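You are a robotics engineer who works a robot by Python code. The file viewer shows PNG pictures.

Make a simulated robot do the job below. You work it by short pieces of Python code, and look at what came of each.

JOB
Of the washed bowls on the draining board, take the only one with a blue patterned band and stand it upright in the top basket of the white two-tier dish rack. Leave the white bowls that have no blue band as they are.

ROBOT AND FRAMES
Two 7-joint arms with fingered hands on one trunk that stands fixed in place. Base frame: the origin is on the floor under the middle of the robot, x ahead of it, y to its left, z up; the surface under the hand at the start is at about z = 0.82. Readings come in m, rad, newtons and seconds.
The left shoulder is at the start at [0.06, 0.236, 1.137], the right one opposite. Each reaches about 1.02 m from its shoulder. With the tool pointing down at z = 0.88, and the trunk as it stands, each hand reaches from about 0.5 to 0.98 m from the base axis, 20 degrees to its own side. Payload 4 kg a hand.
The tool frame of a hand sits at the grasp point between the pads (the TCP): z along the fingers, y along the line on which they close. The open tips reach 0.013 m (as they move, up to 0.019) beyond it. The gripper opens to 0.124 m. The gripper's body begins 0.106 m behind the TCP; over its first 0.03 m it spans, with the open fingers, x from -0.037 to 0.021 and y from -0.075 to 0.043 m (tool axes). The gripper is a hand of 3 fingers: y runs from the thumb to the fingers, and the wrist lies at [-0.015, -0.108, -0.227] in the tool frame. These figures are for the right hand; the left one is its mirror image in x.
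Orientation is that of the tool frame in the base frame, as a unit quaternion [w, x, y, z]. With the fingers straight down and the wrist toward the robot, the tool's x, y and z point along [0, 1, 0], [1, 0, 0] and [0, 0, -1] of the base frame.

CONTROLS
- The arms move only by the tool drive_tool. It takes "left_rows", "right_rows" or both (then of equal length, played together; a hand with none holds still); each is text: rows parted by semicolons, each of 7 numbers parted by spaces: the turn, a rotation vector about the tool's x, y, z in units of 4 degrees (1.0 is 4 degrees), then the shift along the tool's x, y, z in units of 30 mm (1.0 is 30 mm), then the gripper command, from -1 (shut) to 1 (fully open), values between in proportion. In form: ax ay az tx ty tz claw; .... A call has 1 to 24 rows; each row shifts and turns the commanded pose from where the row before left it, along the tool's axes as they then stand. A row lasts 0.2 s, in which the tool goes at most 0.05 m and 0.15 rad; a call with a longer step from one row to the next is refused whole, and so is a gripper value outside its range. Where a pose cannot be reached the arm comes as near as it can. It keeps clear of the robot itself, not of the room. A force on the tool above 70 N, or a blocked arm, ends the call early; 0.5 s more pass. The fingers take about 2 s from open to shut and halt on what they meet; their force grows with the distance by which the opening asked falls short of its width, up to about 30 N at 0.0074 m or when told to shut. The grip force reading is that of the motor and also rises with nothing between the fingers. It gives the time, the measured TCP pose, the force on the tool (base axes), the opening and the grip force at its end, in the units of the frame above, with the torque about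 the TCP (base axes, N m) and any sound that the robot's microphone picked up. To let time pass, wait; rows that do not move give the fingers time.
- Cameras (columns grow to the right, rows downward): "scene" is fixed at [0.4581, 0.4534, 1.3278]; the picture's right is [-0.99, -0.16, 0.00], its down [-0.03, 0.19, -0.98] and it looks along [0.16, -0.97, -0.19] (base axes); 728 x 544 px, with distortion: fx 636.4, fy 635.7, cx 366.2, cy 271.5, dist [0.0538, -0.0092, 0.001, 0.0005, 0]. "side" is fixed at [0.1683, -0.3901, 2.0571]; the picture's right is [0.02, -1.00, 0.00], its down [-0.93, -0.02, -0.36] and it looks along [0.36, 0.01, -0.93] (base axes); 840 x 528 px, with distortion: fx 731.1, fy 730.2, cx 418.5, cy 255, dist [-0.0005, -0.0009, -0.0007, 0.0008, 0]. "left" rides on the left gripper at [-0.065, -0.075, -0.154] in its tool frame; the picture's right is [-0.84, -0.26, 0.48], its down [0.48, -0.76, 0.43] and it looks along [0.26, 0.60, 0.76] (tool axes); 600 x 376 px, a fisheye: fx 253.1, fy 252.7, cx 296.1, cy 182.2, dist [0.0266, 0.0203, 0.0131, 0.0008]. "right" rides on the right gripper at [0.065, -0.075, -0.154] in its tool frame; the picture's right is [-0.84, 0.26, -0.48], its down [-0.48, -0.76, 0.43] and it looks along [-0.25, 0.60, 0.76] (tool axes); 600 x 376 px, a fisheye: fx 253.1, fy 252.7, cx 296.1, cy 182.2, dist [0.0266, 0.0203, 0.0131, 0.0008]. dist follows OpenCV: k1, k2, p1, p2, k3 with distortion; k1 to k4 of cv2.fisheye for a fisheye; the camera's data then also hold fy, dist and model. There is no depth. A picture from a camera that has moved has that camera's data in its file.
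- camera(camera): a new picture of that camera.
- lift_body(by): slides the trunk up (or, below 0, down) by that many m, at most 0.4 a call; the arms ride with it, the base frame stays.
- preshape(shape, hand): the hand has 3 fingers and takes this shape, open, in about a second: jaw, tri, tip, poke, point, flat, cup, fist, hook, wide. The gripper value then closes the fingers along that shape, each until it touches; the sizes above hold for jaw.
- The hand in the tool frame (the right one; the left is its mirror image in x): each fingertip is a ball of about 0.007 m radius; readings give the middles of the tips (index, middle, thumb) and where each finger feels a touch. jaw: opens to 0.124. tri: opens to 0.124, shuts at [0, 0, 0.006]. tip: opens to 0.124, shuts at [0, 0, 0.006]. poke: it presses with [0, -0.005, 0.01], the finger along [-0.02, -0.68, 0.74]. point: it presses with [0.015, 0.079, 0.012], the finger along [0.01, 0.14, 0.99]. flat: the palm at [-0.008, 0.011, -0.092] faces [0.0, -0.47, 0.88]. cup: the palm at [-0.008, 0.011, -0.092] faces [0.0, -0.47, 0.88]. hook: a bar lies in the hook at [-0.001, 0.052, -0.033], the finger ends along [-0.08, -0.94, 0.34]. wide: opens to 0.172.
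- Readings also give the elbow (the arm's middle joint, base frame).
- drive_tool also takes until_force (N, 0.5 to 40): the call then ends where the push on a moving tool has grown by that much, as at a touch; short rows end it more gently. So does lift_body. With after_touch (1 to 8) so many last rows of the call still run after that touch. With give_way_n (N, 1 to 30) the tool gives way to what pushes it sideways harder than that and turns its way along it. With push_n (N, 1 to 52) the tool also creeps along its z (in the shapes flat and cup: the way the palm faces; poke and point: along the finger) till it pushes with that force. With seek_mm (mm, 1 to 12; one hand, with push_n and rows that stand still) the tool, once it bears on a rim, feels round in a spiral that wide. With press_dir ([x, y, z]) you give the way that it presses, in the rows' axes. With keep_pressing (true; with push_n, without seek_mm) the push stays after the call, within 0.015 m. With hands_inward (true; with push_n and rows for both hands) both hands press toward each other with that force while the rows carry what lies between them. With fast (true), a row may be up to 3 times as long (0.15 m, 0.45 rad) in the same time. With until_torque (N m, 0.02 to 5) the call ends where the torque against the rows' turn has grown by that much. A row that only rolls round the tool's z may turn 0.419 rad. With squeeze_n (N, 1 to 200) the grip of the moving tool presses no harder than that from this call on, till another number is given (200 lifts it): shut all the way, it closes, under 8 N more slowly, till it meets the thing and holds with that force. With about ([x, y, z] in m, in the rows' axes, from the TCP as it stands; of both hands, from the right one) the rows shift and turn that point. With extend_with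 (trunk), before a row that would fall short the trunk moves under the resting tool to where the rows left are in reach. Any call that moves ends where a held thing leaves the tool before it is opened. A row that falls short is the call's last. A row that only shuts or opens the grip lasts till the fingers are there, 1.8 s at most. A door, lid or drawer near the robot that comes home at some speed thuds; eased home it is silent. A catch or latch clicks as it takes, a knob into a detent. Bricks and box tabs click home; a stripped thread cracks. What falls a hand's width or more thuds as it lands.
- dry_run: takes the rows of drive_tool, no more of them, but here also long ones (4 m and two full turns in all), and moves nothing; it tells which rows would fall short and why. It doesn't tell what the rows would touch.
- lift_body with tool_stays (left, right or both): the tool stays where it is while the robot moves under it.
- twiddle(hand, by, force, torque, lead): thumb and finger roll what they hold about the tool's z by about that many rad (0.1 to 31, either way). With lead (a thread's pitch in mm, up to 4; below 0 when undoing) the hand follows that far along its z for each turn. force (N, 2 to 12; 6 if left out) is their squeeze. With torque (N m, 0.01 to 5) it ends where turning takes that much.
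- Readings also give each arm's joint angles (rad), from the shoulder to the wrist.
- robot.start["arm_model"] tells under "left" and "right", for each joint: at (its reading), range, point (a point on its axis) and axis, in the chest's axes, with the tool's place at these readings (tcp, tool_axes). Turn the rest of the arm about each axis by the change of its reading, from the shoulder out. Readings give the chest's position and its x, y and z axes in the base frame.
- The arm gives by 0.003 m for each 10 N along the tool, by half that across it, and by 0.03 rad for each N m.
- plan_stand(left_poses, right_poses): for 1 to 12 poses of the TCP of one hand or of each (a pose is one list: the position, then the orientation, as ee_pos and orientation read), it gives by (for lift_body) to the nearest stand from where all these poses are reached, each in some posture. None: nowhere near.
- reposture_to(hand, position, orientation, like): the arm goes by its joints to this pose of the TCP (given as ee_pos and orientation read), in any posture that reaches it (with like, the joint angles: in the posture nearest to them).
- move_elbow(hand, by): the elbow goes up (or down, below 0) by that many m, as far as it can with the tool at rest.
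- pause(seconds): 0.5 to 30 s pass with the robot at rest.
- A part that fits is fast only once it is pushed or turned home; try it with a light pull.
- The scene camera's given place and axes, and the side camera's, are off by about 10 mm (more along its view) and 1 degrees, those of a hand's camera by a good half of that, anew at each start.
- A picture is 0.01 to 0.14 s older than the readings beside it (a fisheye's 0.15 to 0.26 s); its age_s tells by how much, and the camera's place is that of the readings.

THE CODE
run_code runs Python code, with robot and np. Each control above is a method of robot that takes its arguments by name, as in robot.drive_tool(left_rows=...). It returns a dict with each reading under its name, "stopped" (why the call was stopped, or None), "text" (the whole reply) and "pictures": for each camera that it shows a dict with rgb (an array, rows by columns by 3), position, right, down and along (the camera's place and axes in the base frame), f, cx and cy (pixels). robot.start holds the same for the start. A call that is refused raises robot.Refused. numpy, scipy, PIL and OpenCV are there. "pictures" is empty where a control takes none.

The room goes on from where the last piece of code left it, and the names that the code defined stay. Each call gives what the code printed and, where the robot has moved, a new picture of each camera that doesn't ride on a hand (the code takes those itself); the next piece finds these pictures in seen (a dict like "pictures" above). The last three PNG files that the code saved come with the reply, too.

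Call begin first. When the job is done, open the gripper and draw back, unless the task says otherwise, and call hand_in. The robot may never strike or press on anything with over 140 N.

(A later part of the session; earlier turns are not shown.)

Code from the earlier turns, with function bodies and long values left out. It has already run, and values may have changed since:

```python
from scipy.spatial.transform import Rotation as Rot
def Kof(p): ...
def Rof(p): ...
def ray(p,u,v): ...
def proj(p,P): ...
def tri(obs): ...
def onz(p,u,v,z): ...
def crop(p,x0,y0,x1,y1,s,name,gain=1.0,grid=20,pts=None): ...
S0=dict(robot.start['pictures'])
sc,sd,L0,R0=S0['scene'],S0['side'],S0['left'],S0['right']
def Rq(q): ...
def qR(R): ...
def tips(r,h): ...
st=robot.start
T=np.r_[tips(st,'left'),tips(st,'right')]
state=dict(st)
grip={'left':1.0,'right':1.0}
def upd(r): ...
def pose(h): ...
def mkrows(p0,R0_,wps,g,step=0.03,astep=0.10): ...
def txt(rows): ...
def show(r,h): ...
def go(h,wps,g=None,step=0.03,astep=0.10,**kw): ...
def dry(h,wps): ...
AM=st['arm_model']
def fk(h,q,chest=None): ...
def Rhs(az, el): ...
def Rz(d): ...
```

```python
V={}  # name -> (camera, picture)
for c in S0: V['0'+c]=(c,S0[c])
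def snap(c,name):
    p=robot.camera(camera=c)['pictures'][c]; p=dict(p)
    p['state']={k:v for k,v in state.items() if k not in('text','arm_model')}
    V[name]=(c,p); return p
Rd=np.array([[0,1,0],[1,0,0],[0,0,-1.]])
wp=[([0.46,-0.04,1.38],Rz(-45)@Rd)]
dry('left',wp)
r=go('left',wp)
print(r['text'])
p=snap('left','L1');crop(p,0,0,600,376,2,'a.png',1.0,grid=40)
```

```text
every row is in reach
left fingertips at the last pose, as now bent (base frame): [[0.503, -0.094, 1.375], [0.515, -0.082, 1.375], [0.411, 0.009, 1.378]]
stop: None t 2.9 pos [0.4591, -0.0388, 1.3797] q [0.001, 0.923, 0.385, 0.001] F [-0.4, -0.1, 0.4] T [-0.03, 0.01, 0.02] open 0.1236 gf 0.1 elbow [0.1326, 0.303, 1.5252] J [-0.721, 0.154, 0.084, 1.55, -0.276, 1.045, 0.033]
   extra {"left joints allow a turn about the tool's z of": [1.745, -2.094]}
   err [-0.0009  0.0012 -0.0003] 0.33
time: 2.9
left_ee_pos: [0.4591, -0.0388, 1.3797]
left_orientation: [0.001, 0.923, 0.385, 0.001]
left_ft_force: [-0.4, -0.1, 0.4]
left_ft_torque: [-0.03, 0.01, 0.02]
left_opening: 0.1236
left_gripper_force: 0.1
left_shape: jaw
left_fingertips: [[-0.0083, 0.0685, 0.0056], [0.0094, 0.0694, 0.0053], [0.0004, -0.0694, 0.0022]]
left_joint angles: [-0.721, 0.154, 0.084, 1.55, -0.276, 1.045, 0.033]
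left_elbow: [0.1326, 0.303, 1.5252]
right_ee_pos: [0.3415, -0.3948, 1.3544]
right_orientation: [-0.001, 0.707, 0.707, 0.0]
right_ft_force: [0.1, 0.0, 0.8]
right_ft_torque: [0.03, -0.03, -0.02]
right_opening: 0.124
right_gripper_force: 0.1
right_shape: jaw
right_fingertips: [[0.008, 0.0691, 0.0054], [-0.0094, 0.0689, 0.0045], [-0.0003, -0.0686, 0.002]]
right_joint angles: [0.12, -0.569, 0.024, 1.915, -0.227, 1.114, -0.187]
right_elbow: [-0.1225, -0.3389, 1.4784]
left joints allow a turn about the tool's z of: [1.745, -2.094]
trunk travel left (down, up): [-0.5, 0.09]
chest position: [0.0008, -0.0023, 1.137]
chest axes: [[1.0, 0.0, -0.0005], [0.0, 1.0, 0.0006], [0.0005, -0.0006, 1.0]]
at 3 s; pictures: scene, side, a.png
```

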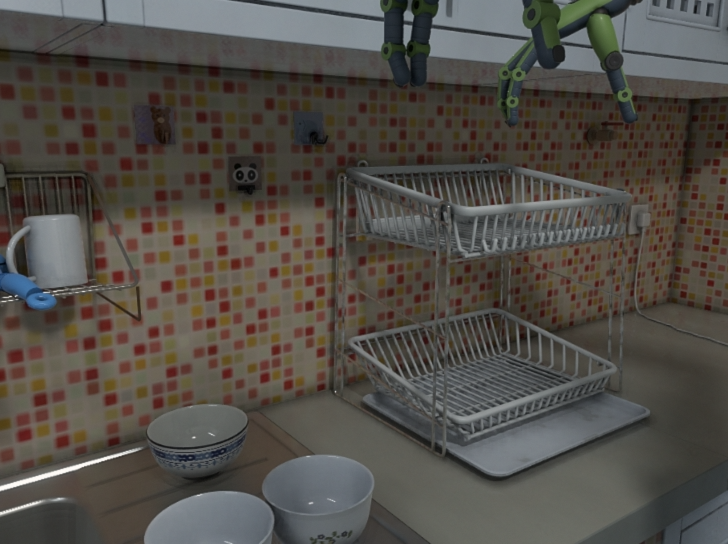

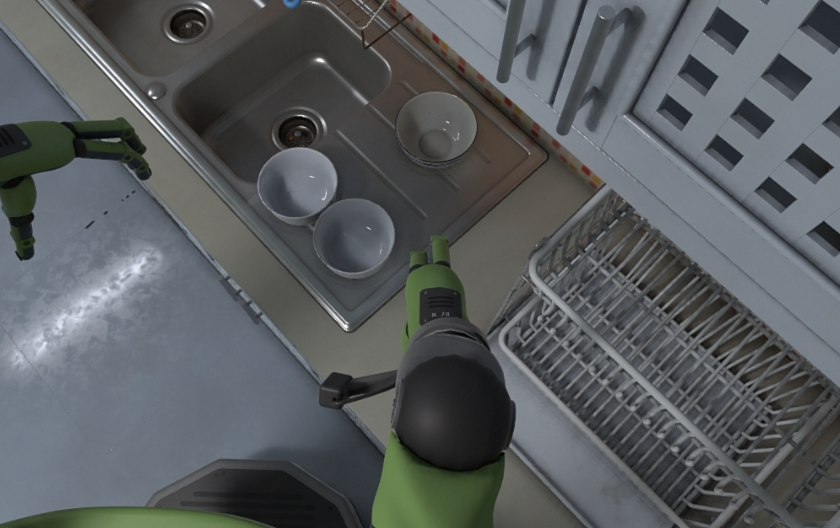

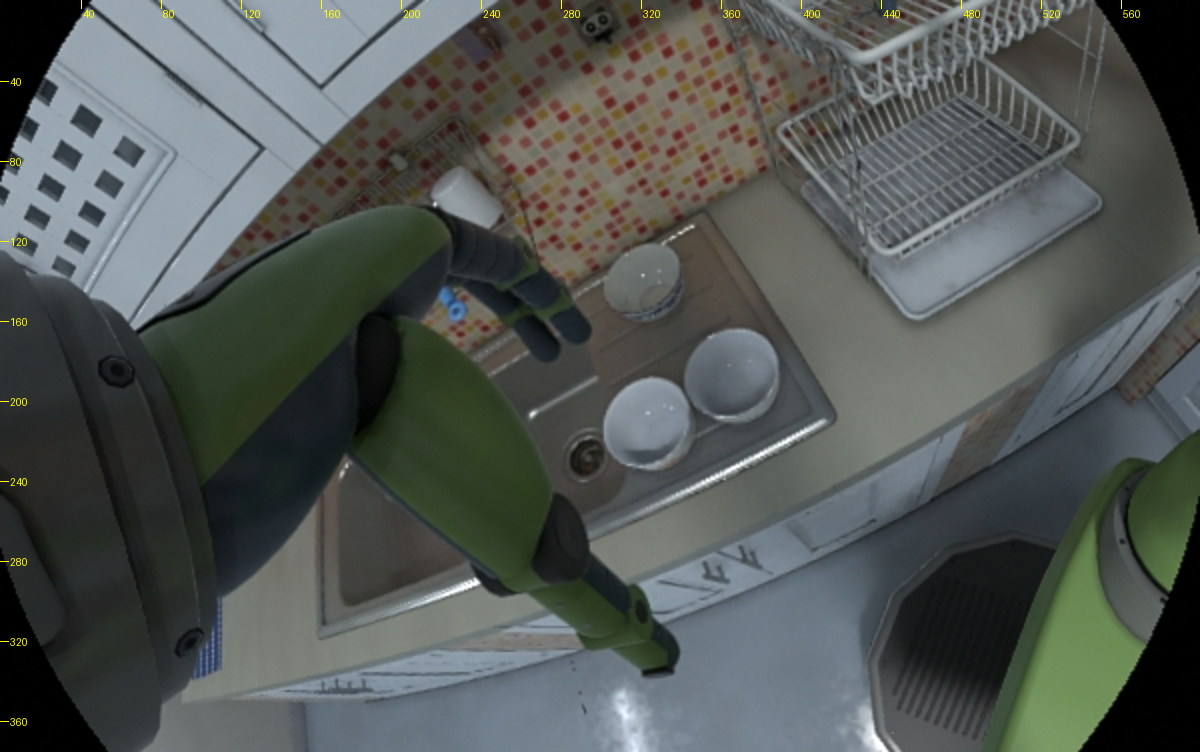

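```python
def Ry(d): return Rot.from_euler('y',d,degrees=True).as_matrix()
V['1scene']=('scene',dict(seen['scene'],state=dict(state)));V['1side']=('side',dict(seen['side'],state=dict(state)))
def keep(tag):
    for c in ('scene','side'):
        p=dict(seen[c]);p['state']={k:v for k,v in state.items() if k not in('text','arm_model')};V[tag+c]=(c,p)
wp=[([0.53,-0.13,1.33],Rz(-55)@Ry(-35)@Rd)]
d=dry('left',wp)
if d['text'].startswith('every'):
    r=go('left',wp)
    p=snap('left','L2');crop(p,0,0,600,376,2,'a.png',1.0,grid=40)
```

```text
every row is in reach
left fingertips at the last pose, as now bent (base frame): [[0.558, -0.184, 1.365], [0.572, -0.174, 1.365], [0.498, -0.085, 1.288]]
stop: None t 4.8 pos [0.5308, -0.1301, 1.3285] q [0.286, 0.91, 0.287, 0.09] F [0.7, -0.7, 0.2] T [-0.02, -0.02, -0.01] open 0.1237 gf 0.1 elbow [0.1654, 0.3271, 1.511] J [-0.209, 0.199, 0.506, 1.909, 0.63, 0.113, -1.028]
   extra {"left joints allow a turn about the tool's z of": [3.316, 0.0]}
   err [ 0.0008 -0.0001 -0.0015] 0.11
at 5 s; pictures: scene, side, a.png
```

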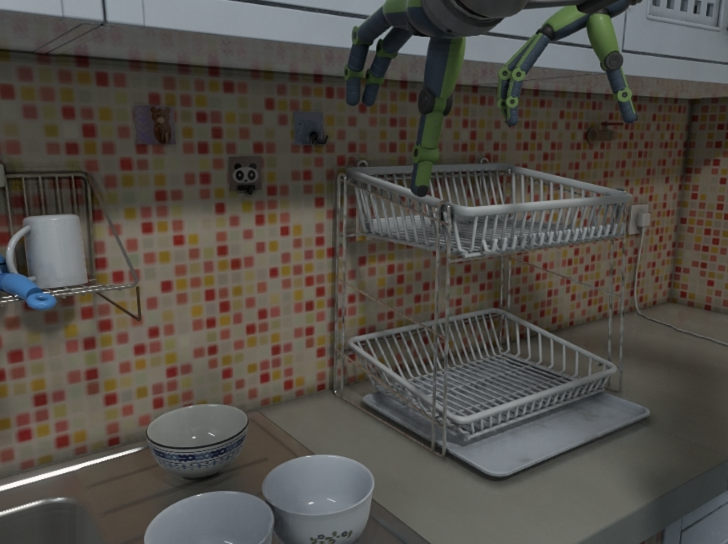

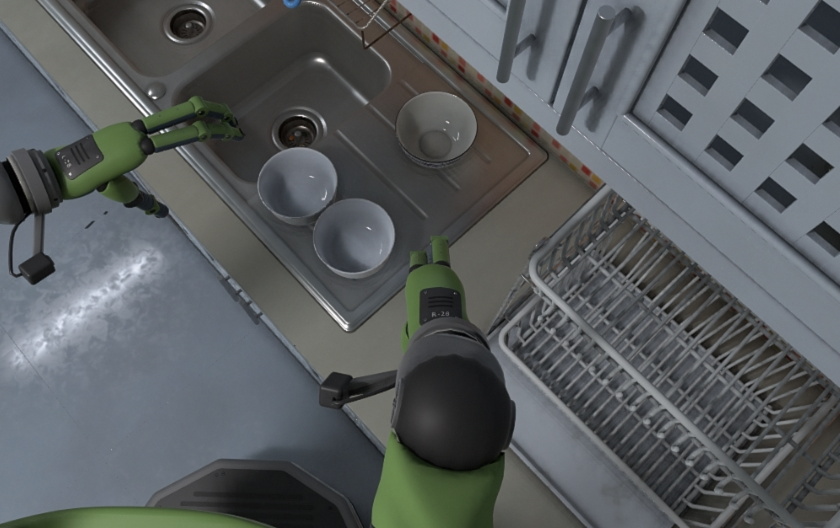

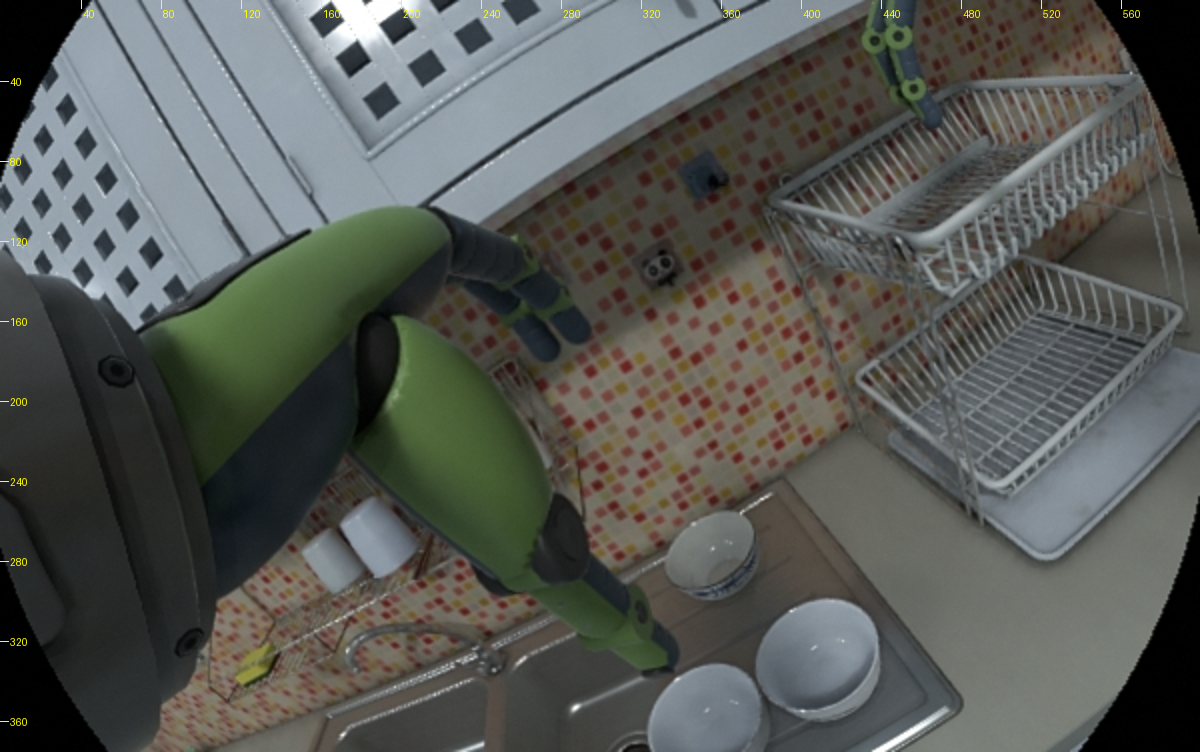

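```python
keep('2')
wp=[([0.46,0.03,1.42],Rz(-55)@Ry(-30)@Rd)]
d=dry('left',wp)
if d['text'].startswith('every'):
    r=go('left',wp)
    p=snap('left','L3');crop(p,0,0,600,376,2,'a.png',1.0,grid=40)
wp=[([0.28,-0.45,1.34],Rz(-75)@Ry(-20)@Rd)]
d=dry('right',wp)
```

```text
every row is in reach
left fingertips at the last pose, as now bent (base frame): [[0.489, -0.026, 1.451], [0.503, -0.016, 1.451], [0.426, 0.078, 1.385]]
stop: None t 7.6 pos [0.4611, 0.0291, 1.4211] q [0.247, 0.921, 0.292, 0.079] F [-0.5, 0.3, 0.0] T [0.0, 0.0, -0.02] open 0.1237 gf 0.0 elbow [0.021, 0.364, 1.5145] J [-0.106, -0.194, 0.353, 1.874, 0.565, 0.653, -0.909]
   extra {"left joints allow a turn about the tool's z of": [2.443, -1.745]}
   err [ 0.0011 -0.0009  0.0011] 0.22
every row is in reach
right fingertips at the last pose, as now bent (base frame): [[0.306, -0.511, 1.359], [0.289, -0.515, 1.359], [0.264, -0.387, 1.315]]
at 8 s; pictures: scene, side, a.png
```

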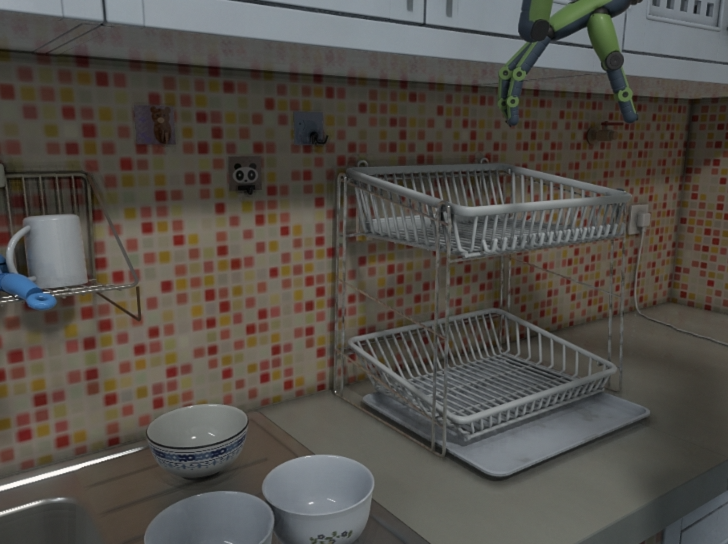

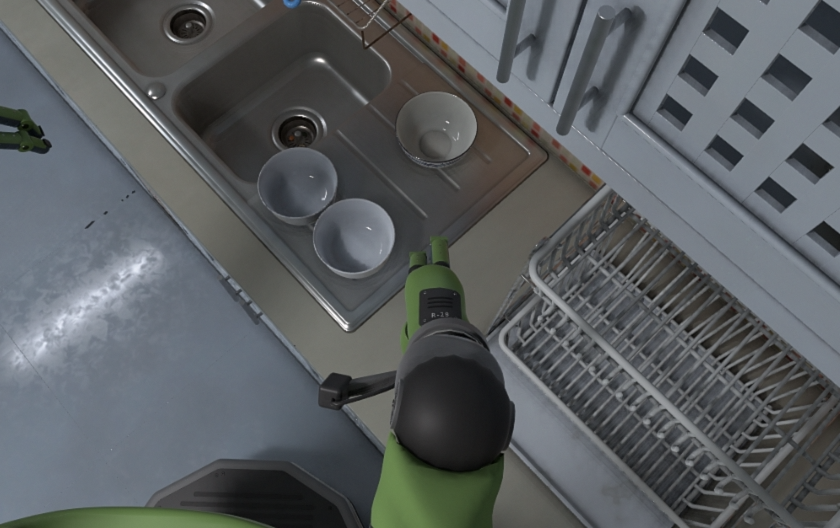

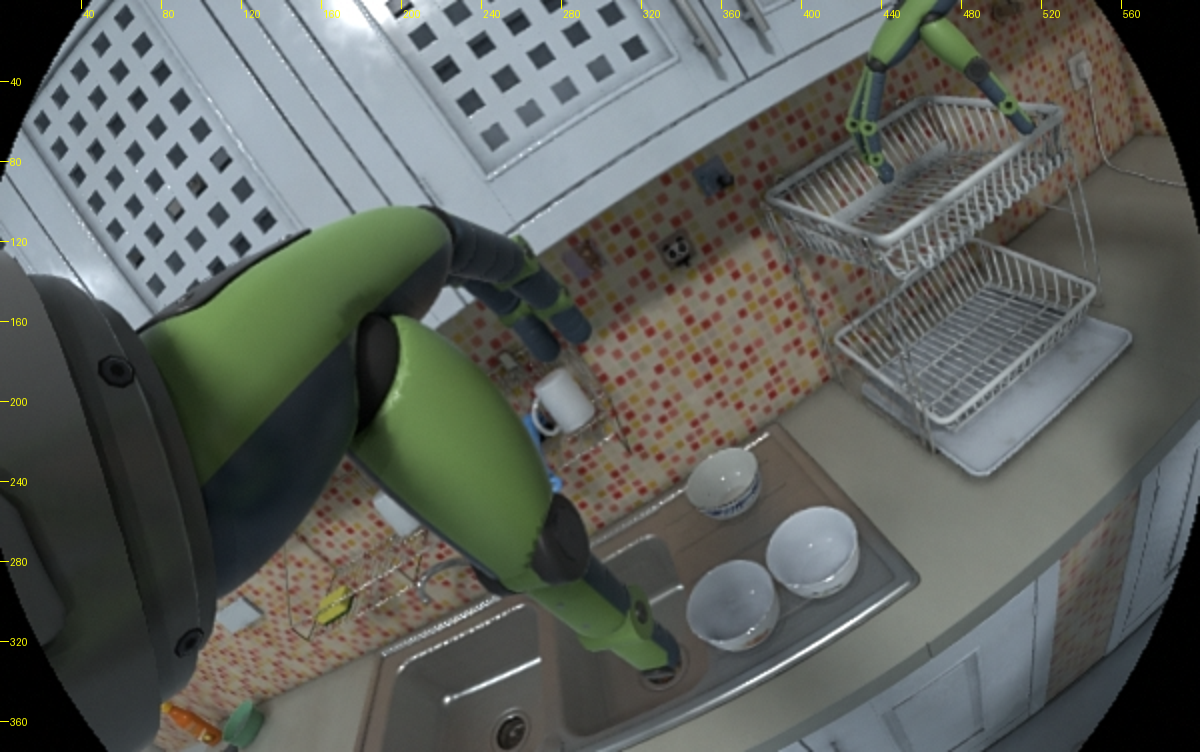

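```python
keep('3')
r=go('right',wp)
p=snap('right','R1');crop(p,0,0,600,376,2,'a.png',1.5,grid=40)
```

```text
stop: None t 10.9 pos [0.2813, -0.4482, 1.3388] q [0.171, 0.977, 0.129, 0.023] F [0.3, -0.2, 0.5] T [-0.01, -0.03, 0.01] open 0.124 gf 0.0 elbow [-0.082, -0.0689, 1.4718] J [1.025, -0.965, 0.532, 2.215, -0.599, 0.878, 0.953]
   extra {"right joints allow a turn about the tool's z of": [0.0, -3.316]}
   err [ 0.0013  0.0018 -0.0012] 0.16
at 11 s; pictures: scene, side, a.png
```

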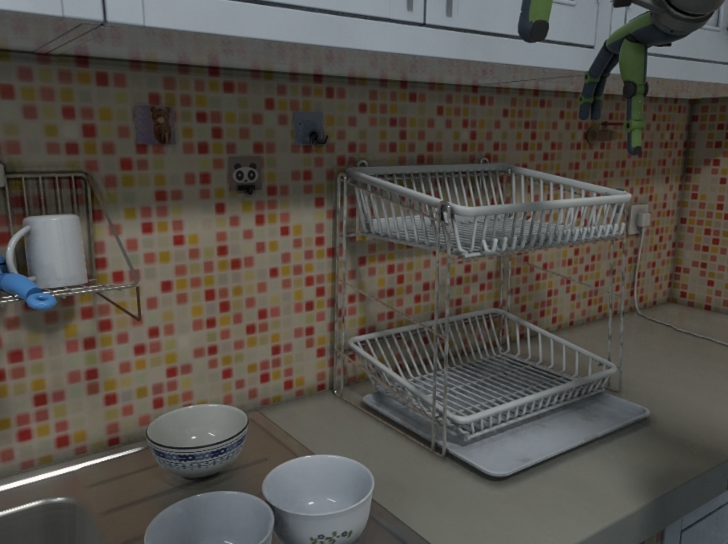

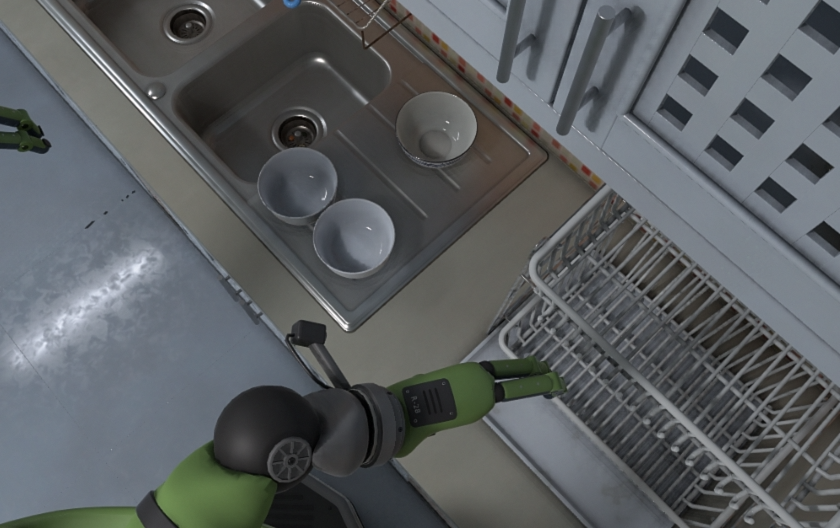

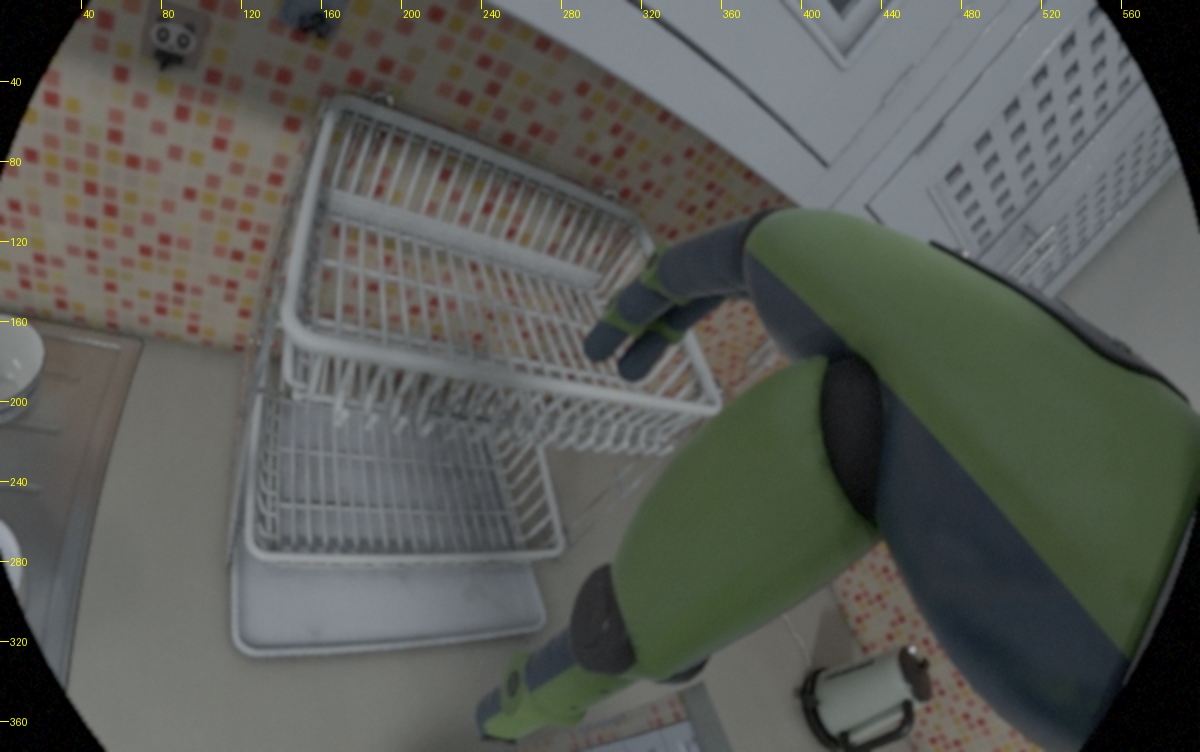

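```python
keep('4')
crop(V['R1'][1],40,0,440,340,3.2,'a.png',1.5)
crop(V['L2'][1],300,0,600,376,3.6,'b.png',1.1)
crop(V['L3'][1],300,0,600,340,3.6,'c.png',1.1)
```

```text
at 11 s; pictures: a.png, b.png, c.png
```

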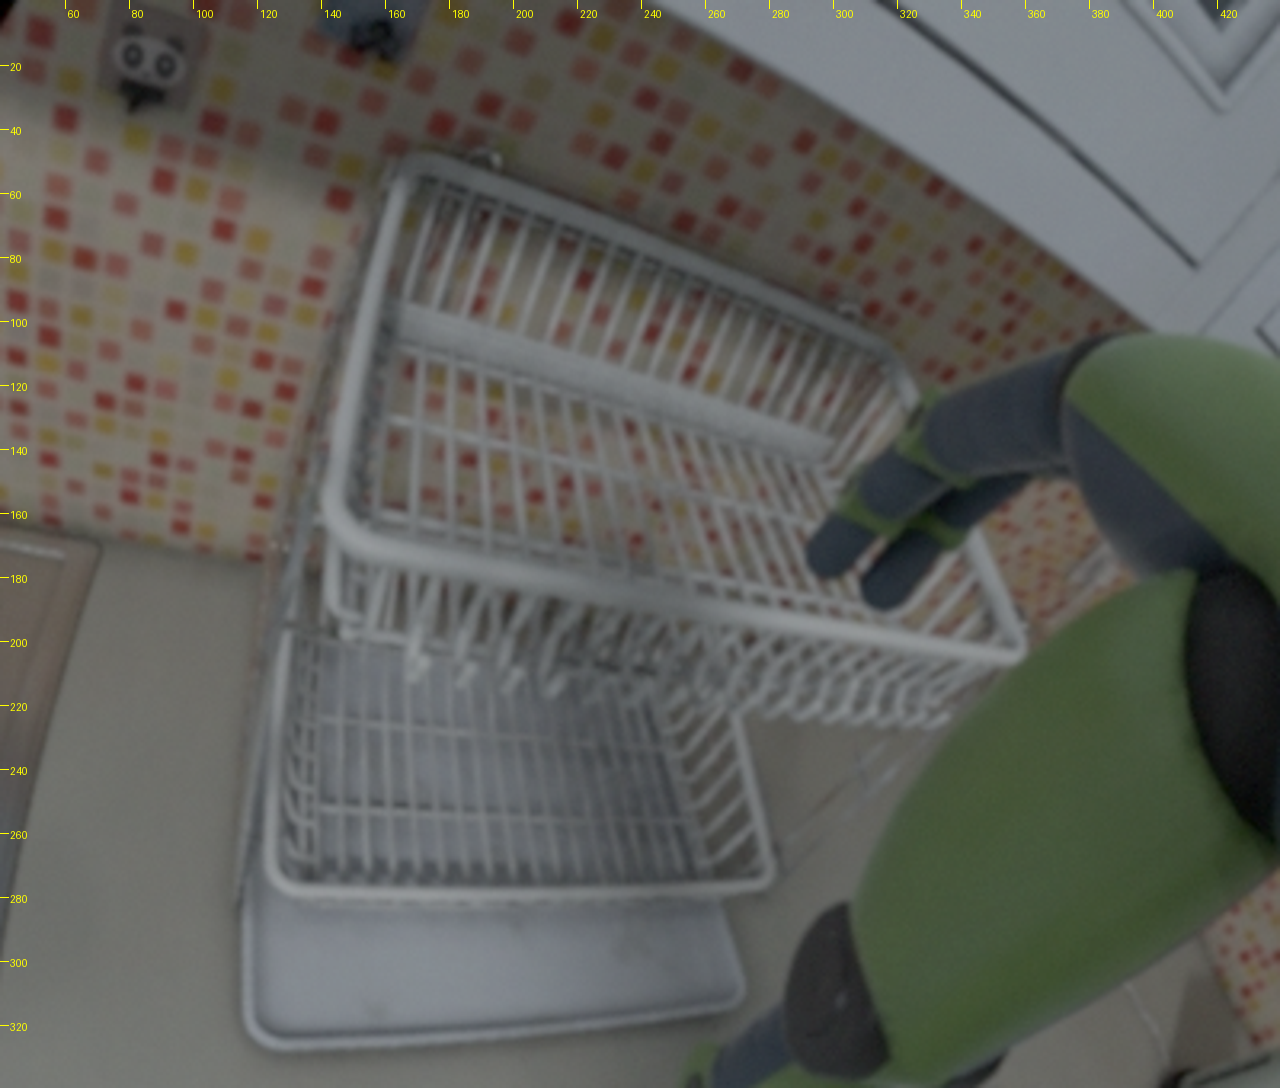

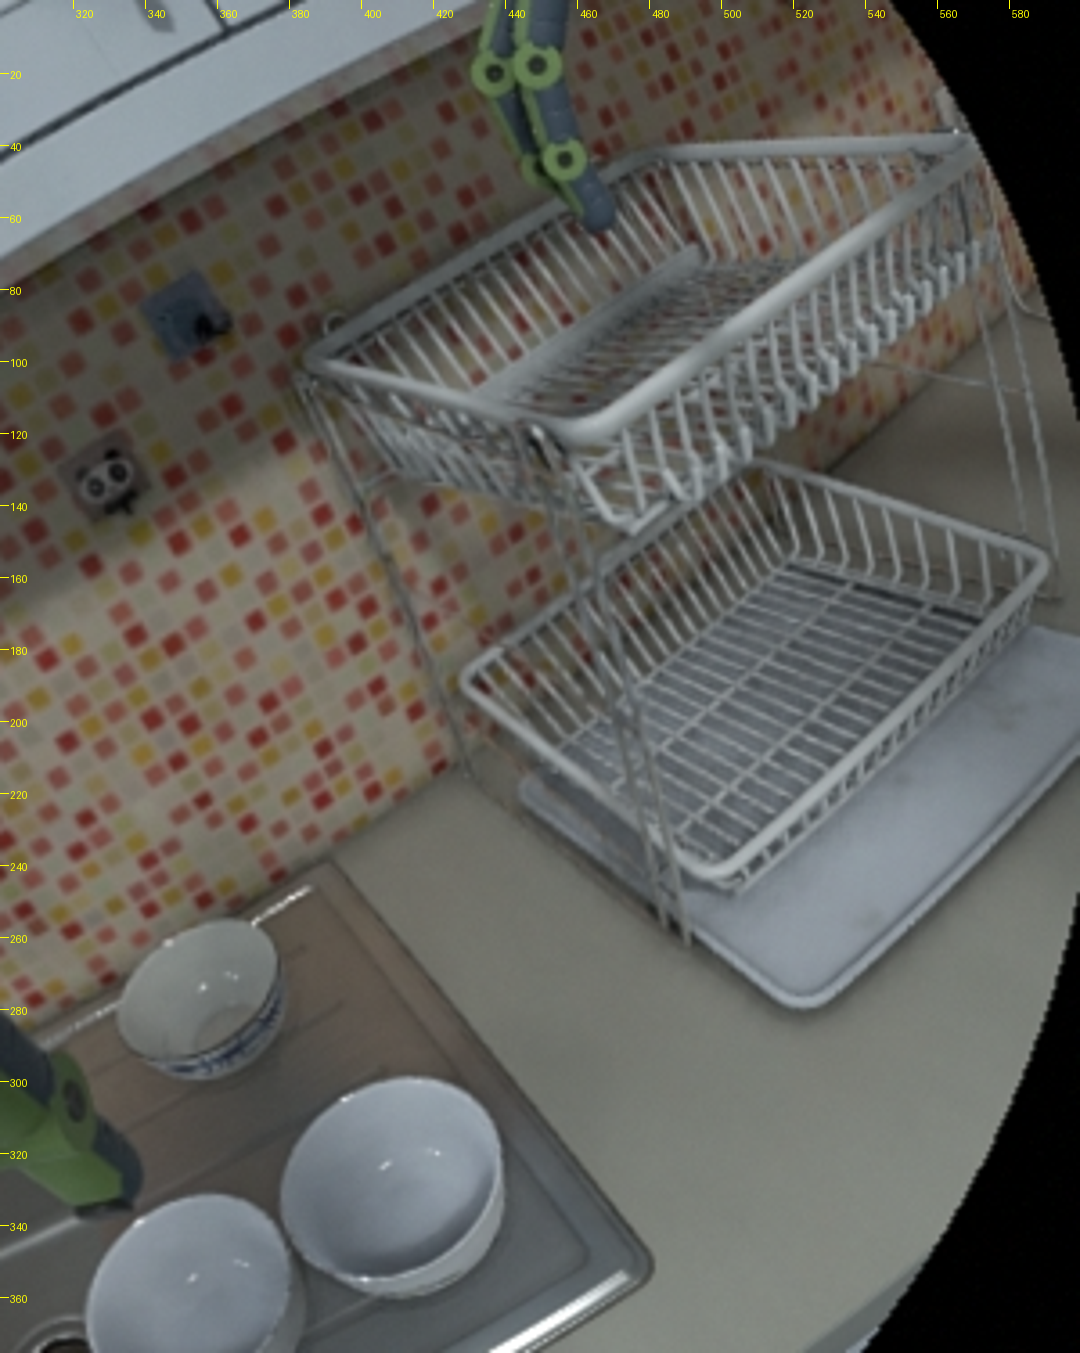

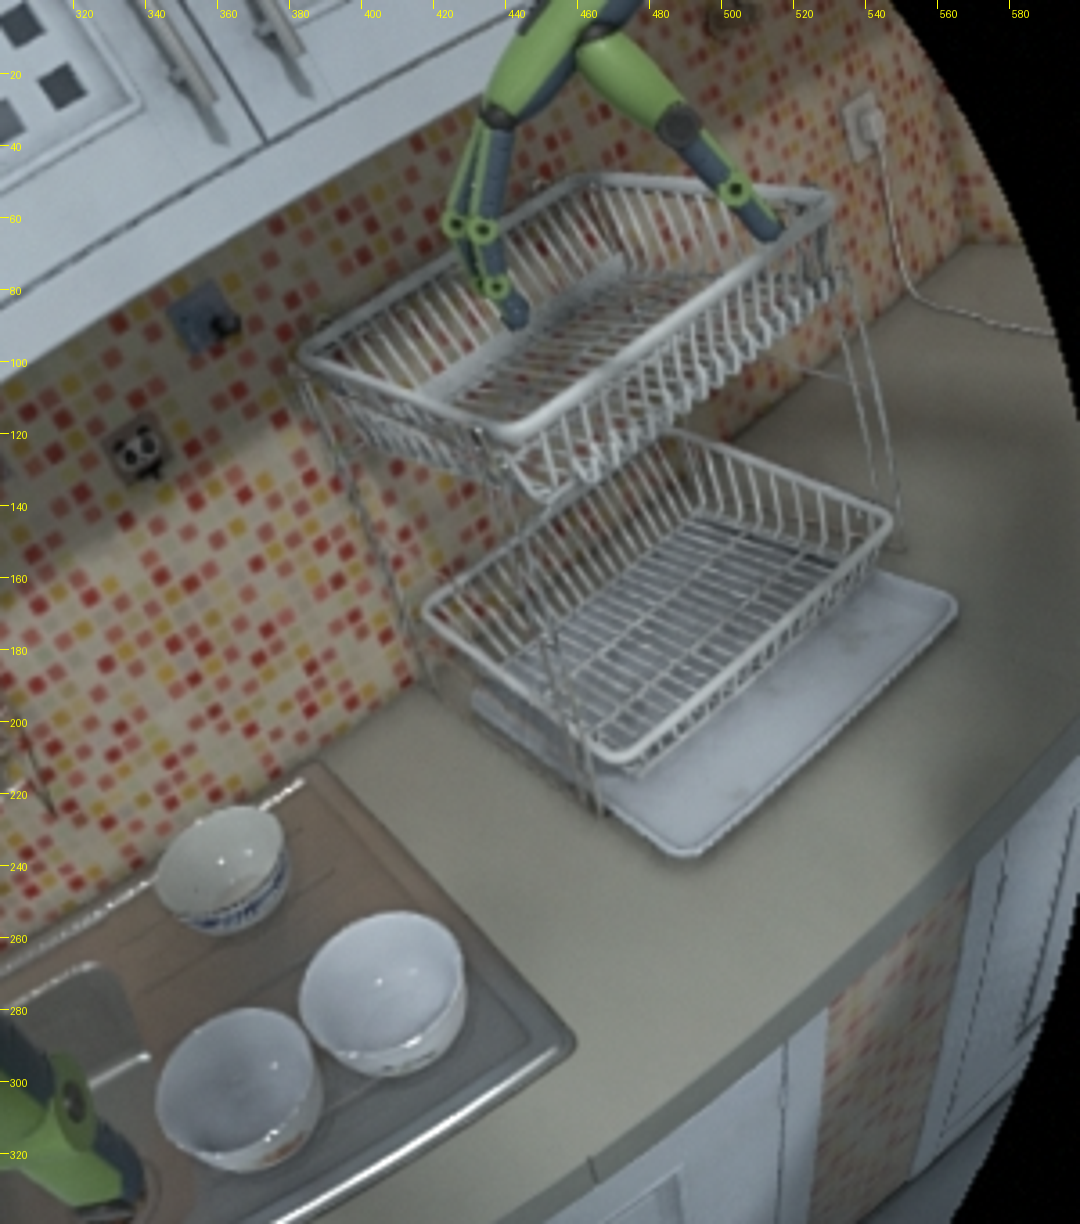

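```python
def alltips(s): return np.r_[tips(s,'left'),tips(s,'right')]
p=V['2scene'][1];crop(p,200,0,680,240,3,'a.png',1.4,pts=proj(p,alltips(p['state'])))
p=V['4scene'][1];crop(p,380,0,700,270,4,'b.png',1.4,pts=proj(p,alltips(p['state'])))
p=V['2side'][1];crop(p,120,0,640,340,2.8,'c.png',1.4,pts=proj(p,alltips(p['state'])))
for k in ['1scene','2scene','4scene','1side','2side','4side']:
    p=V[k][1];print(k,proj(p,alltips(p['state'])).round(1).tolist())
```

```text
1scene [[421.4, 91.9], [404.1, 90.5], [552.2, 70.2], [512.4, 131.9], [511.8, 131.6], [628.1, 127.9]]
2scene [[371.2, 112.7], [354.6, 111.5], [422.0, 198.9], [513.1, 132.7], [512.5, 132.3], [628.8, 128.8]]
4scene [[433.3, -31.3], [410.5, -35.3], [535.2, 42.8], [583.7, 127.5], [595.9, 126.8], [634.4, 160.3]]
1side [[140.4, 184.0], [130.9, 172.4], [21.1, 263.5], [420.9, 281.5], [437.9, 281.8], [426.4, 417.3]]
2side [[235.9, 143.8], [228.4, 131.3], [159.5, 220.0], [421.1, 282.6], [438.1, 282.9], [426.6, 418.4]]
4side [[37.3, 157.8], [30.0, 143.3], [-47.5, 243.4], [547.5, 384.2], [552.6, 401.9], [417.3, 431.5]]
at 11 s; pictures: a.png, b.png, c.png
```

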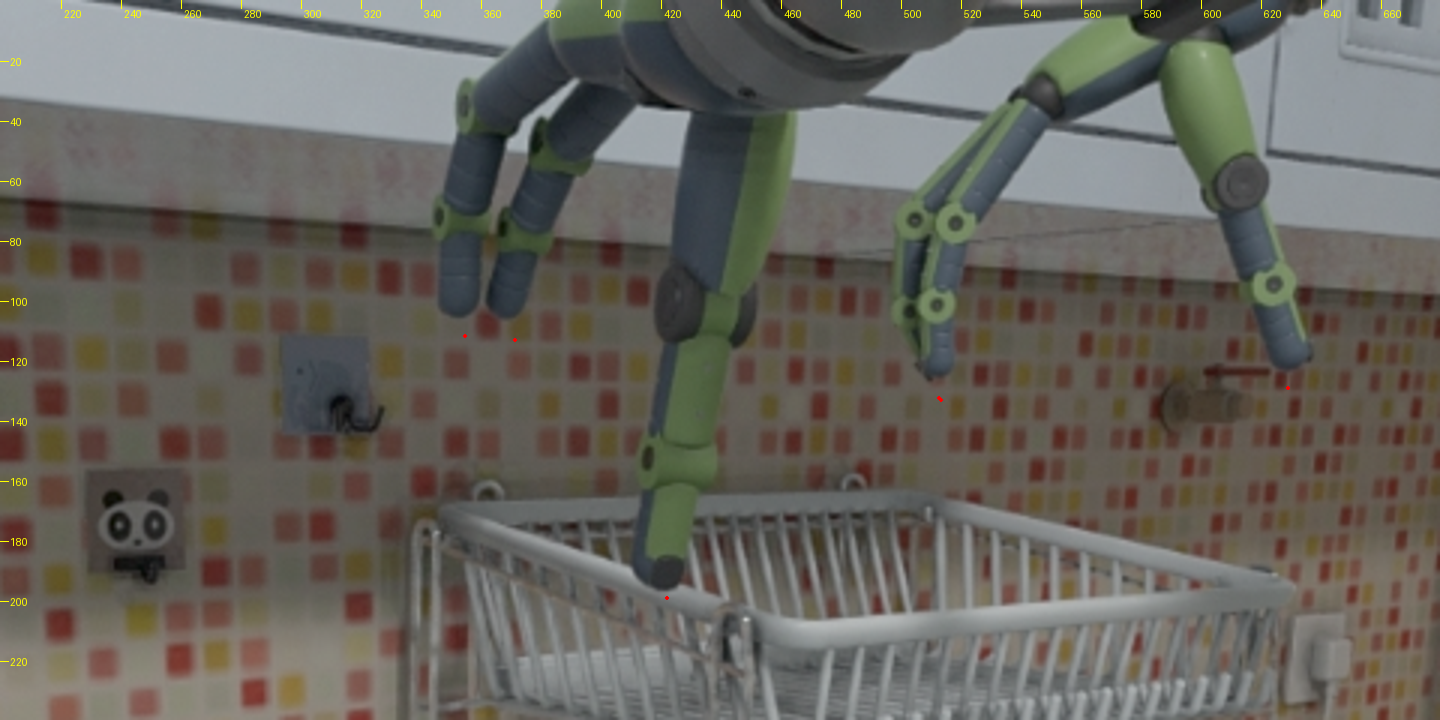

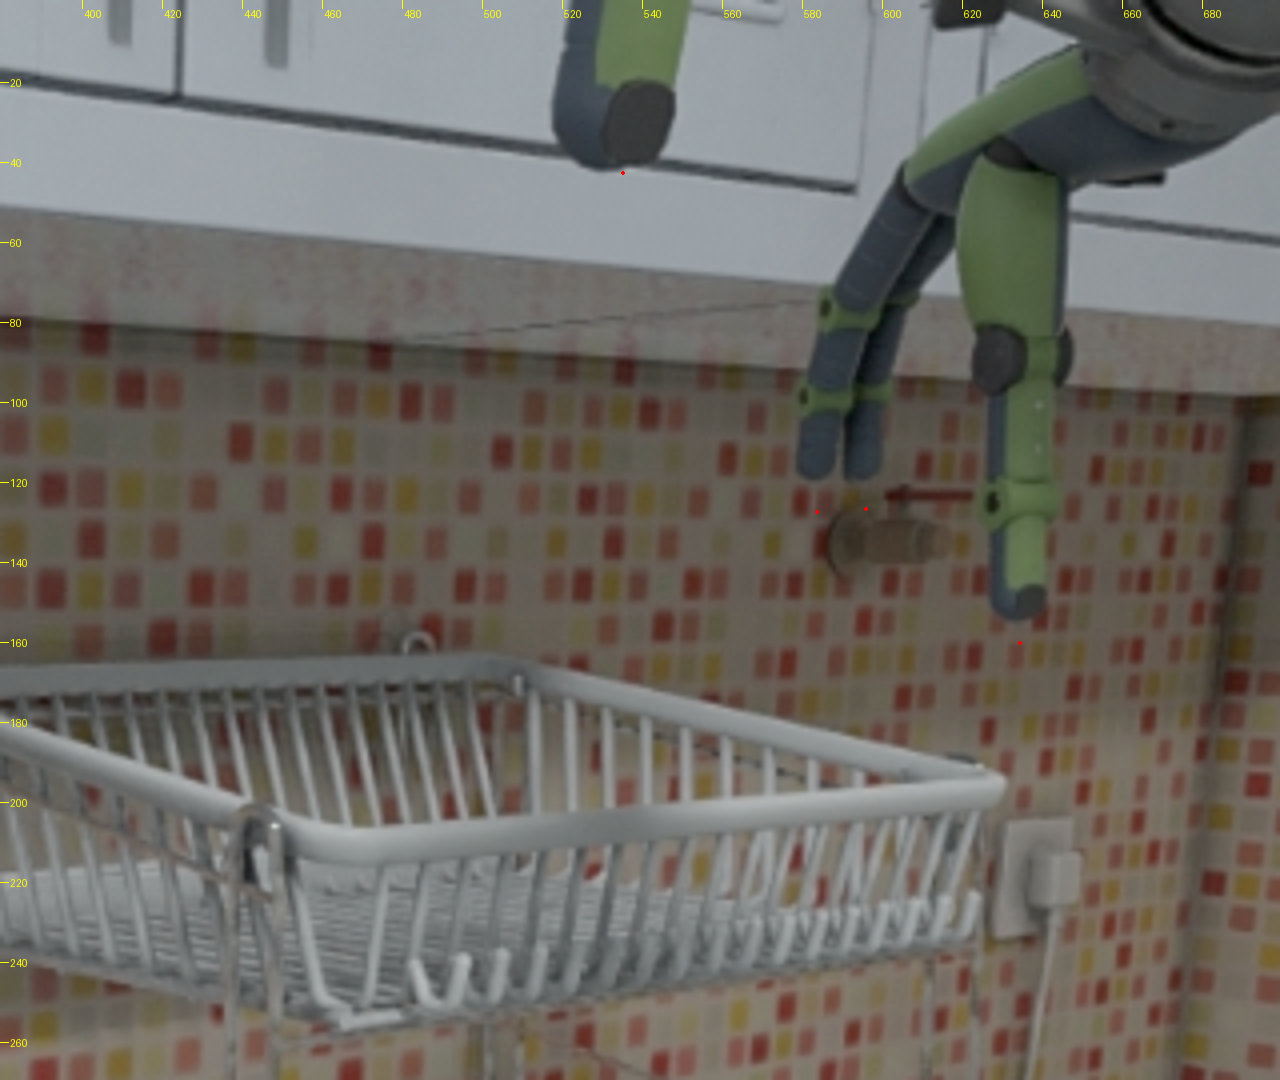

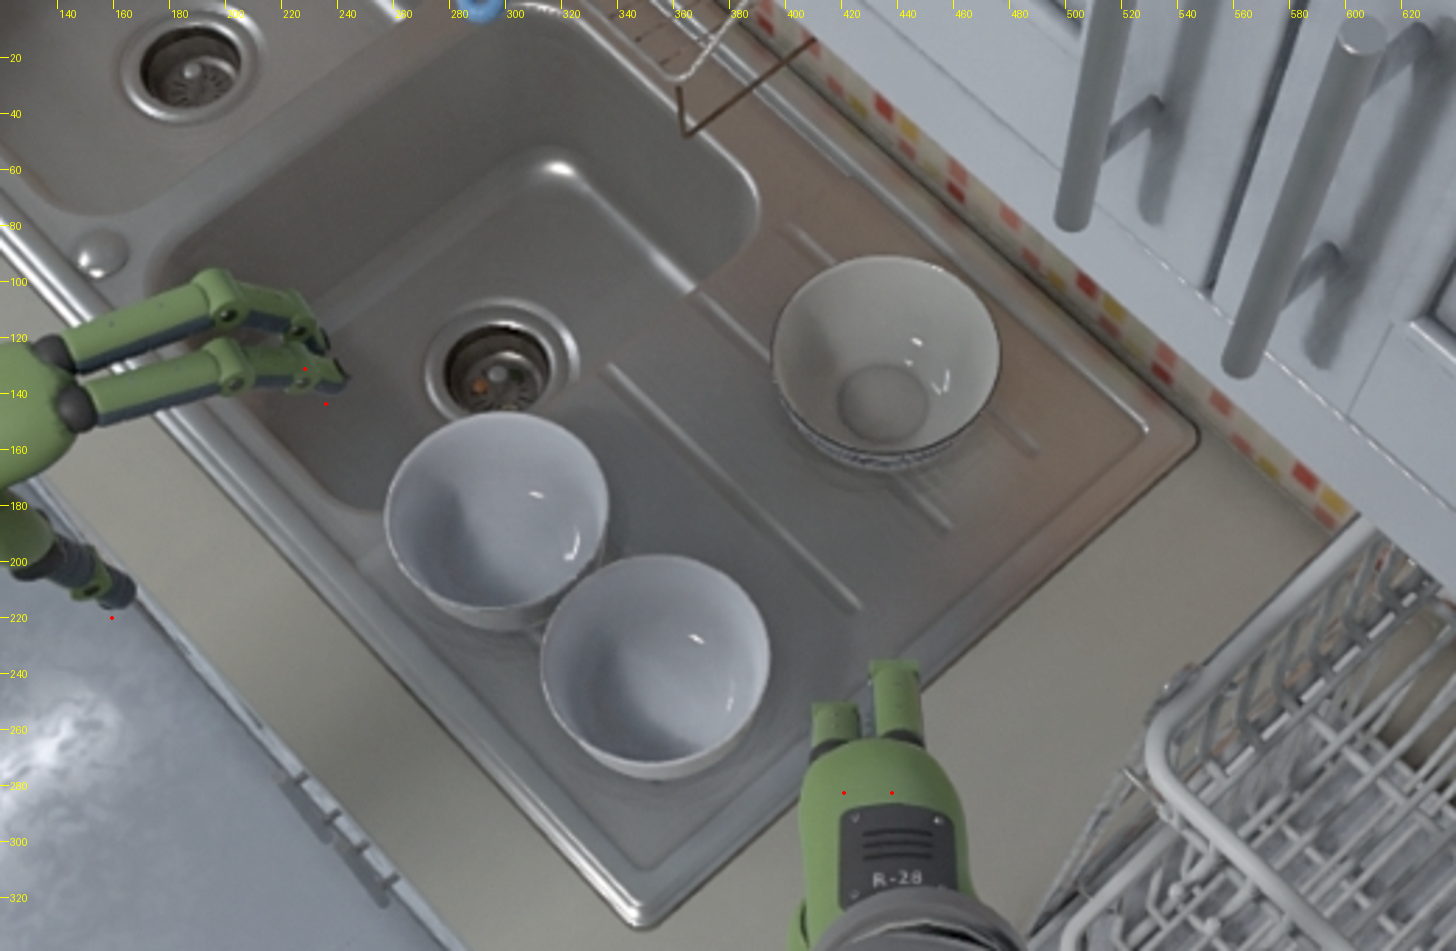

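```python
from scipy.optimize import least_squares
def C_(name,x0,y0,s): return lambda X,Y:(name,x0+X/s-.5,y0+Y/s-.5)
A=C_('R1',40,0,3.2);B=C_('L2',300,0,3.6);C=C_('L3',300,0,3.6);D=C_('2scene',200,0,3);E=C_('4scene',380,0,4);F=C_('2side',120,0,2.8)
G=C_('0scene',320,140,3);H=C_('0side',380,60,2.4);I=C_('0left',300,0,4);J=C_('0right',120,0,2.5);K=C_('0scene',120,380,4);M=C_('L1',0,0,2);N0=C_('0side',0,100,2.8)
for c in S0: V['0'+c][1]['state']=st
PT={
'pandaL':[D(119,524),A(133,54),B(96,487),C(127,456)],
'pandaR':[D(152,524),A(165,65),B(118,469),C(146,441)],
'ringL':[D(488,492),A(485,158),B(335,322),C(323,322)],
'ringR':[D(852,484),A(848,314),C(538,187)],
'seam':[E(178,98),F(1209,291),J(920,204),B(226,33),C(266,143)],
'h2':[E(277,66),F(1239,364),C(294,52),J(1056,210)],
'h1':[E(120,43),F(1072,217),C(208,104),J(928,54)],
'doorBR':[E(856,190),A(1199,268)],
'sinkB':[F(1198,437),I(729,377),B(330,860),C(318,762),A(101,546),K(540,126),M(706,211)],
'sinkF':[F(641,928),I(632,949),B(653,1268),C(576,1044),J(123,555),M(835,419)],
'rib3':[F(858,609),I(613,616),J(303,460)],
'rib2':[K(588,316),F(949,527),I(630,526),B(342,1001),C(333,871),J(358,443)],
'brk':[F(686,134),I(314,294),J(368,186),('0scene',139,319),C(54,814)],
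'lowFL':[G(418,838),H(295,676),A(277,885),B(714,873),C(620,757),I(980,745),J(347,668),M(888,254)],
'topFL':[G(425,211),H(367,498),A(345,538),B(578,431),C(511,434),M(862,60)],
'topFR':[G(928,172),A(1018,652),C(830,200),B(970,143)],
'topBL':[G(88,97),A(408,165),B(310,362),C(303,357)],
'topBR':[G(565,82),A(893,357),B(658,153),C(582,180)],
'lowFR':[G(886,688),A(769,880),B(1044,562),C(888,521),M(1078,137)],
'lowBL':[G(91,605),B(466,684),C(426,612),I(988,333),M(781,129)],
'trayFL':[G(528,1005),A(255,1040),B(803,1003),C(685,853),I(920,915),J(247,693),M(917,318)],
'floorFL':[G(437,347),A(345,632),B(630,527),C(548,500)],
'plateR':[A(832,442),B(697,247),C(622,258)],
}
O1=C_('0left',0,0,2)
KN=[(D(506,299),0),(D(459,298),1),(D(659,566),2),(D(936,361),3),(D(1288,351),5),(E(608,122),2),(E(817,461),3),(E(863,462),4),(E(1015,598),5),
(F(334,378),0),(F(118,592),2),(F(317,342),1),(N0(347,207),0),(N0(302,205),1),(N0(256,560),2),(B(598,217),3),(C(515,317),3),(C(768,228),5),
(O1(575,329),0),(O1(545,346),1),(J(447,434),3),(J(489,459),4),(A(829,554),3),(A(884,586),4)]
cams=['scene','side','left','right']
CAL={c:np.zeros(6) for c in cams}
def corr(p,d):
    R=Rof(p);q=dict(p);q['position']=np.array(p['position'])+R.T@d[:3]
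    R2=Rot.from_rotvec(d[3:]).as_matrix()@R
    q['right'],q['down'],q['along']=R2;return q
def cv(name): c,p=V[name];return corr(p,CAL[c])
def BA():
    names=list(PT)
    X0=np.array([tri([(cv(n),u,v) for n,u,v in PT[k]])[0] for k in names])
    def res(x,verbose=False):
        cal={c:x[6*i:6*i+6] for i,c in enumerate(cams)};X=x[24:].reshape(-1,3);out=[]
        P={n:corr(V[n][1],cal[V[n][0]]) for n in V}
        for k,Xk in zip(names,X):
            e=[proj(P[n],Xk)[0]-[u,v] for n,u,v in PT[k]];out+=list(np.ravel(e))
            if verbose: print(k,Xk.round(4),np.linalg.norm(e,axis=1).round(1))
        for (n,u,v),i in KN:
            e=proj(P[n],alltips(V[n][1]['state'])[i])[0]-[u,v];out+=list(e/1.5)
            if verbose: print(n,i,e.round(1),end=' | ')
        for c in cams:
            s=1 if c in('scene','side') else .6
            out+=list(cal[c][:3]/(.008*s))+list(cal[c][3:]/(.013*s))
        return np.array(out)
    s=least_squares(res,np.r_[np.concatenate([CAL[c] for c in cams]),X0.ravel()],loss='soft_l1',x_scale=0.01)
    res(s.x,True);print()
    for i,c in enumerate(cams): CAL[c]=s.x[6*i:6*i+6];print(c,(CAL[c][:3]*1000).round(1),np.degrees(CAL[c][3:]).round(2))
    return dict(zip(names,s.x[24:].reshape(-1,3)))
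X=BA()
d=X['topFR']-X['topFL'];print('rack dir',np.degrees(np.arctan2(d[1],d[0])))
d=X['topBR']-X['topBL'];print('rack dir',np.degrees(np.arctan2(d[1],d[0])))
d=X['doorBR']-X['seam'];print('cab dir',np.degrees(np.arctan2(d[1],d[0])))
d=X['sinkB']-X['sinkF'];print('n dir',np.degrees(np.arctan2(d[1],d[0])))
```

```text
pandaL [ 0.8595 -0.6337  1.2603] [0.5 0.6 1.  1. ]
pandaR [ 0.8447 -0.6508  1.2602] [0.1 0.8 0.7 0.7]
ringL [ 0.6668 -0.7965  1.2751] [0.5 0.5 0.8 0.5]
ringR [ 0.4283 -1.0257  1.275 ] [0.3 1.2 1.1]
seam [ 0.5331 -0.5007  1.4829] [2.4 0.9 1.7 0.7 0.7]
h2 [ 0.4846 -0.502   1.5223] [25.7  0.7  2.   1. ]
h1 [ 0.5356 -0.452   1.5217] [26.3  0.9  0.9  1.2]
doorBR [ 0.2512 -0.7927  1.4824] [1.  1.1]
sinkB [ 0.8365 -0.6244  0.8192] [2.5 1.3 0.3 0.7 2.1 2.  1. ]
sinkF [ 0.478  -0.2623  0.8255] [0.3 1.4 0.9 0.4 2.4 0.7]
rib3 [ 0.6968 -0.3911  0.826 ] [0.5 0.5 3.1]
rib2 [ 0.7605 -0.4502  0.8223] [0.4 0.3 1.7 0.7 0.3 4.2]
brk [ 0.8701 -0.2856  1.0949] [0.2 1.3 2.6 0.3 0.9]
lowFL [ 0.4578 -0.5227  0.8804] [0.9 1.5 0.3 0.7 0.7 0.5 2.9 1.5]
topFL [ 0.4662 -0.5226  1.2192] [1.2 1.  5.9 1.3 0.3 2.7]
topFR [ 0.1622 -0.8259  1.2187] [0.7 0.5 0.8 1. ]
topBL [ 0.683  -0.7422  1.2617] [0.4 0.7 0.8 0.5]
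topBR [ 0.3735 -1.0422  1.262 ] [0.1 0.4 1.  2.4]
lowFR [ 0.1586 -0.8236  0.8764] [0.2 0.4 0.6 0.6 0.9]
lowBL [ 0.6797 -0.7434  0.9266] [0.4 1.1 0.2 0.1 0.8]
trayFL [ 0.4011 -0.4426  0.8343] [0.7 0.2 0.7 1.  2.6 1.3 1.6]
floorFL [ 0.4597 -0.5431  1.1468] [0.3 0.3 0.9 0.2]
plateR [ 0.3693 -1.0289  1.1652] [0.1 0.2 0.4]
2scene 0 [-0.3  0.4] | 2scene 1 [-1.4 -0.6] | 2scene 2 [-1.2 -1. ] | 2scene 3 [-0.7  0.9] | 2scene 5 [-2.   1.1] | 4scene 2 [1.  0.3] | 4scene 3 [-1.9  1.1] | 4scene 4 [-1.2  0.4] | 4scene 5 [-1.2  0.4] | 2side 0 [-0.5  0.6] | 2side 2 [ 0.  -0.7] | 2side 1 [-1.9  0.9] | 0side 0 [1.1 1. ] | 0side 1 [0.5 0.3] | 0side 2 [-0.2 -1.2] | L2 3 [-0.2 -1.1] | L3 3 [1.  0.2] | L3 5 [-0.2  0.2] | 0left 0 [0.5 0.2] | 0left 1 [-0.9  0.5] | 0right 3 [ 0.9 -1.5] | 0right 4 [ 2.  -1.1] | R1 3 [-1.   0.9] | R1 4 [-0.2  1.4] | 
scene [ 1.8 -0.9  1.2] [ 1.16 -0.24  0.39]
side [-2.5 -3.  -6.1] [ 0.82 -0.14  0.47]
left [-0.8  3.8 -5.9] [ 0.21 -0.23 -0.08]
right [ 9.5 -3.7 17.5] [-0.43  0.92  1.15]
rack dir -135.05743734401364
rack dir -135.89333976424203
cab dir -133.9920090483547
n dir -45.28529057420992
at 11 s; pictures: none, as the robot has not moved
```

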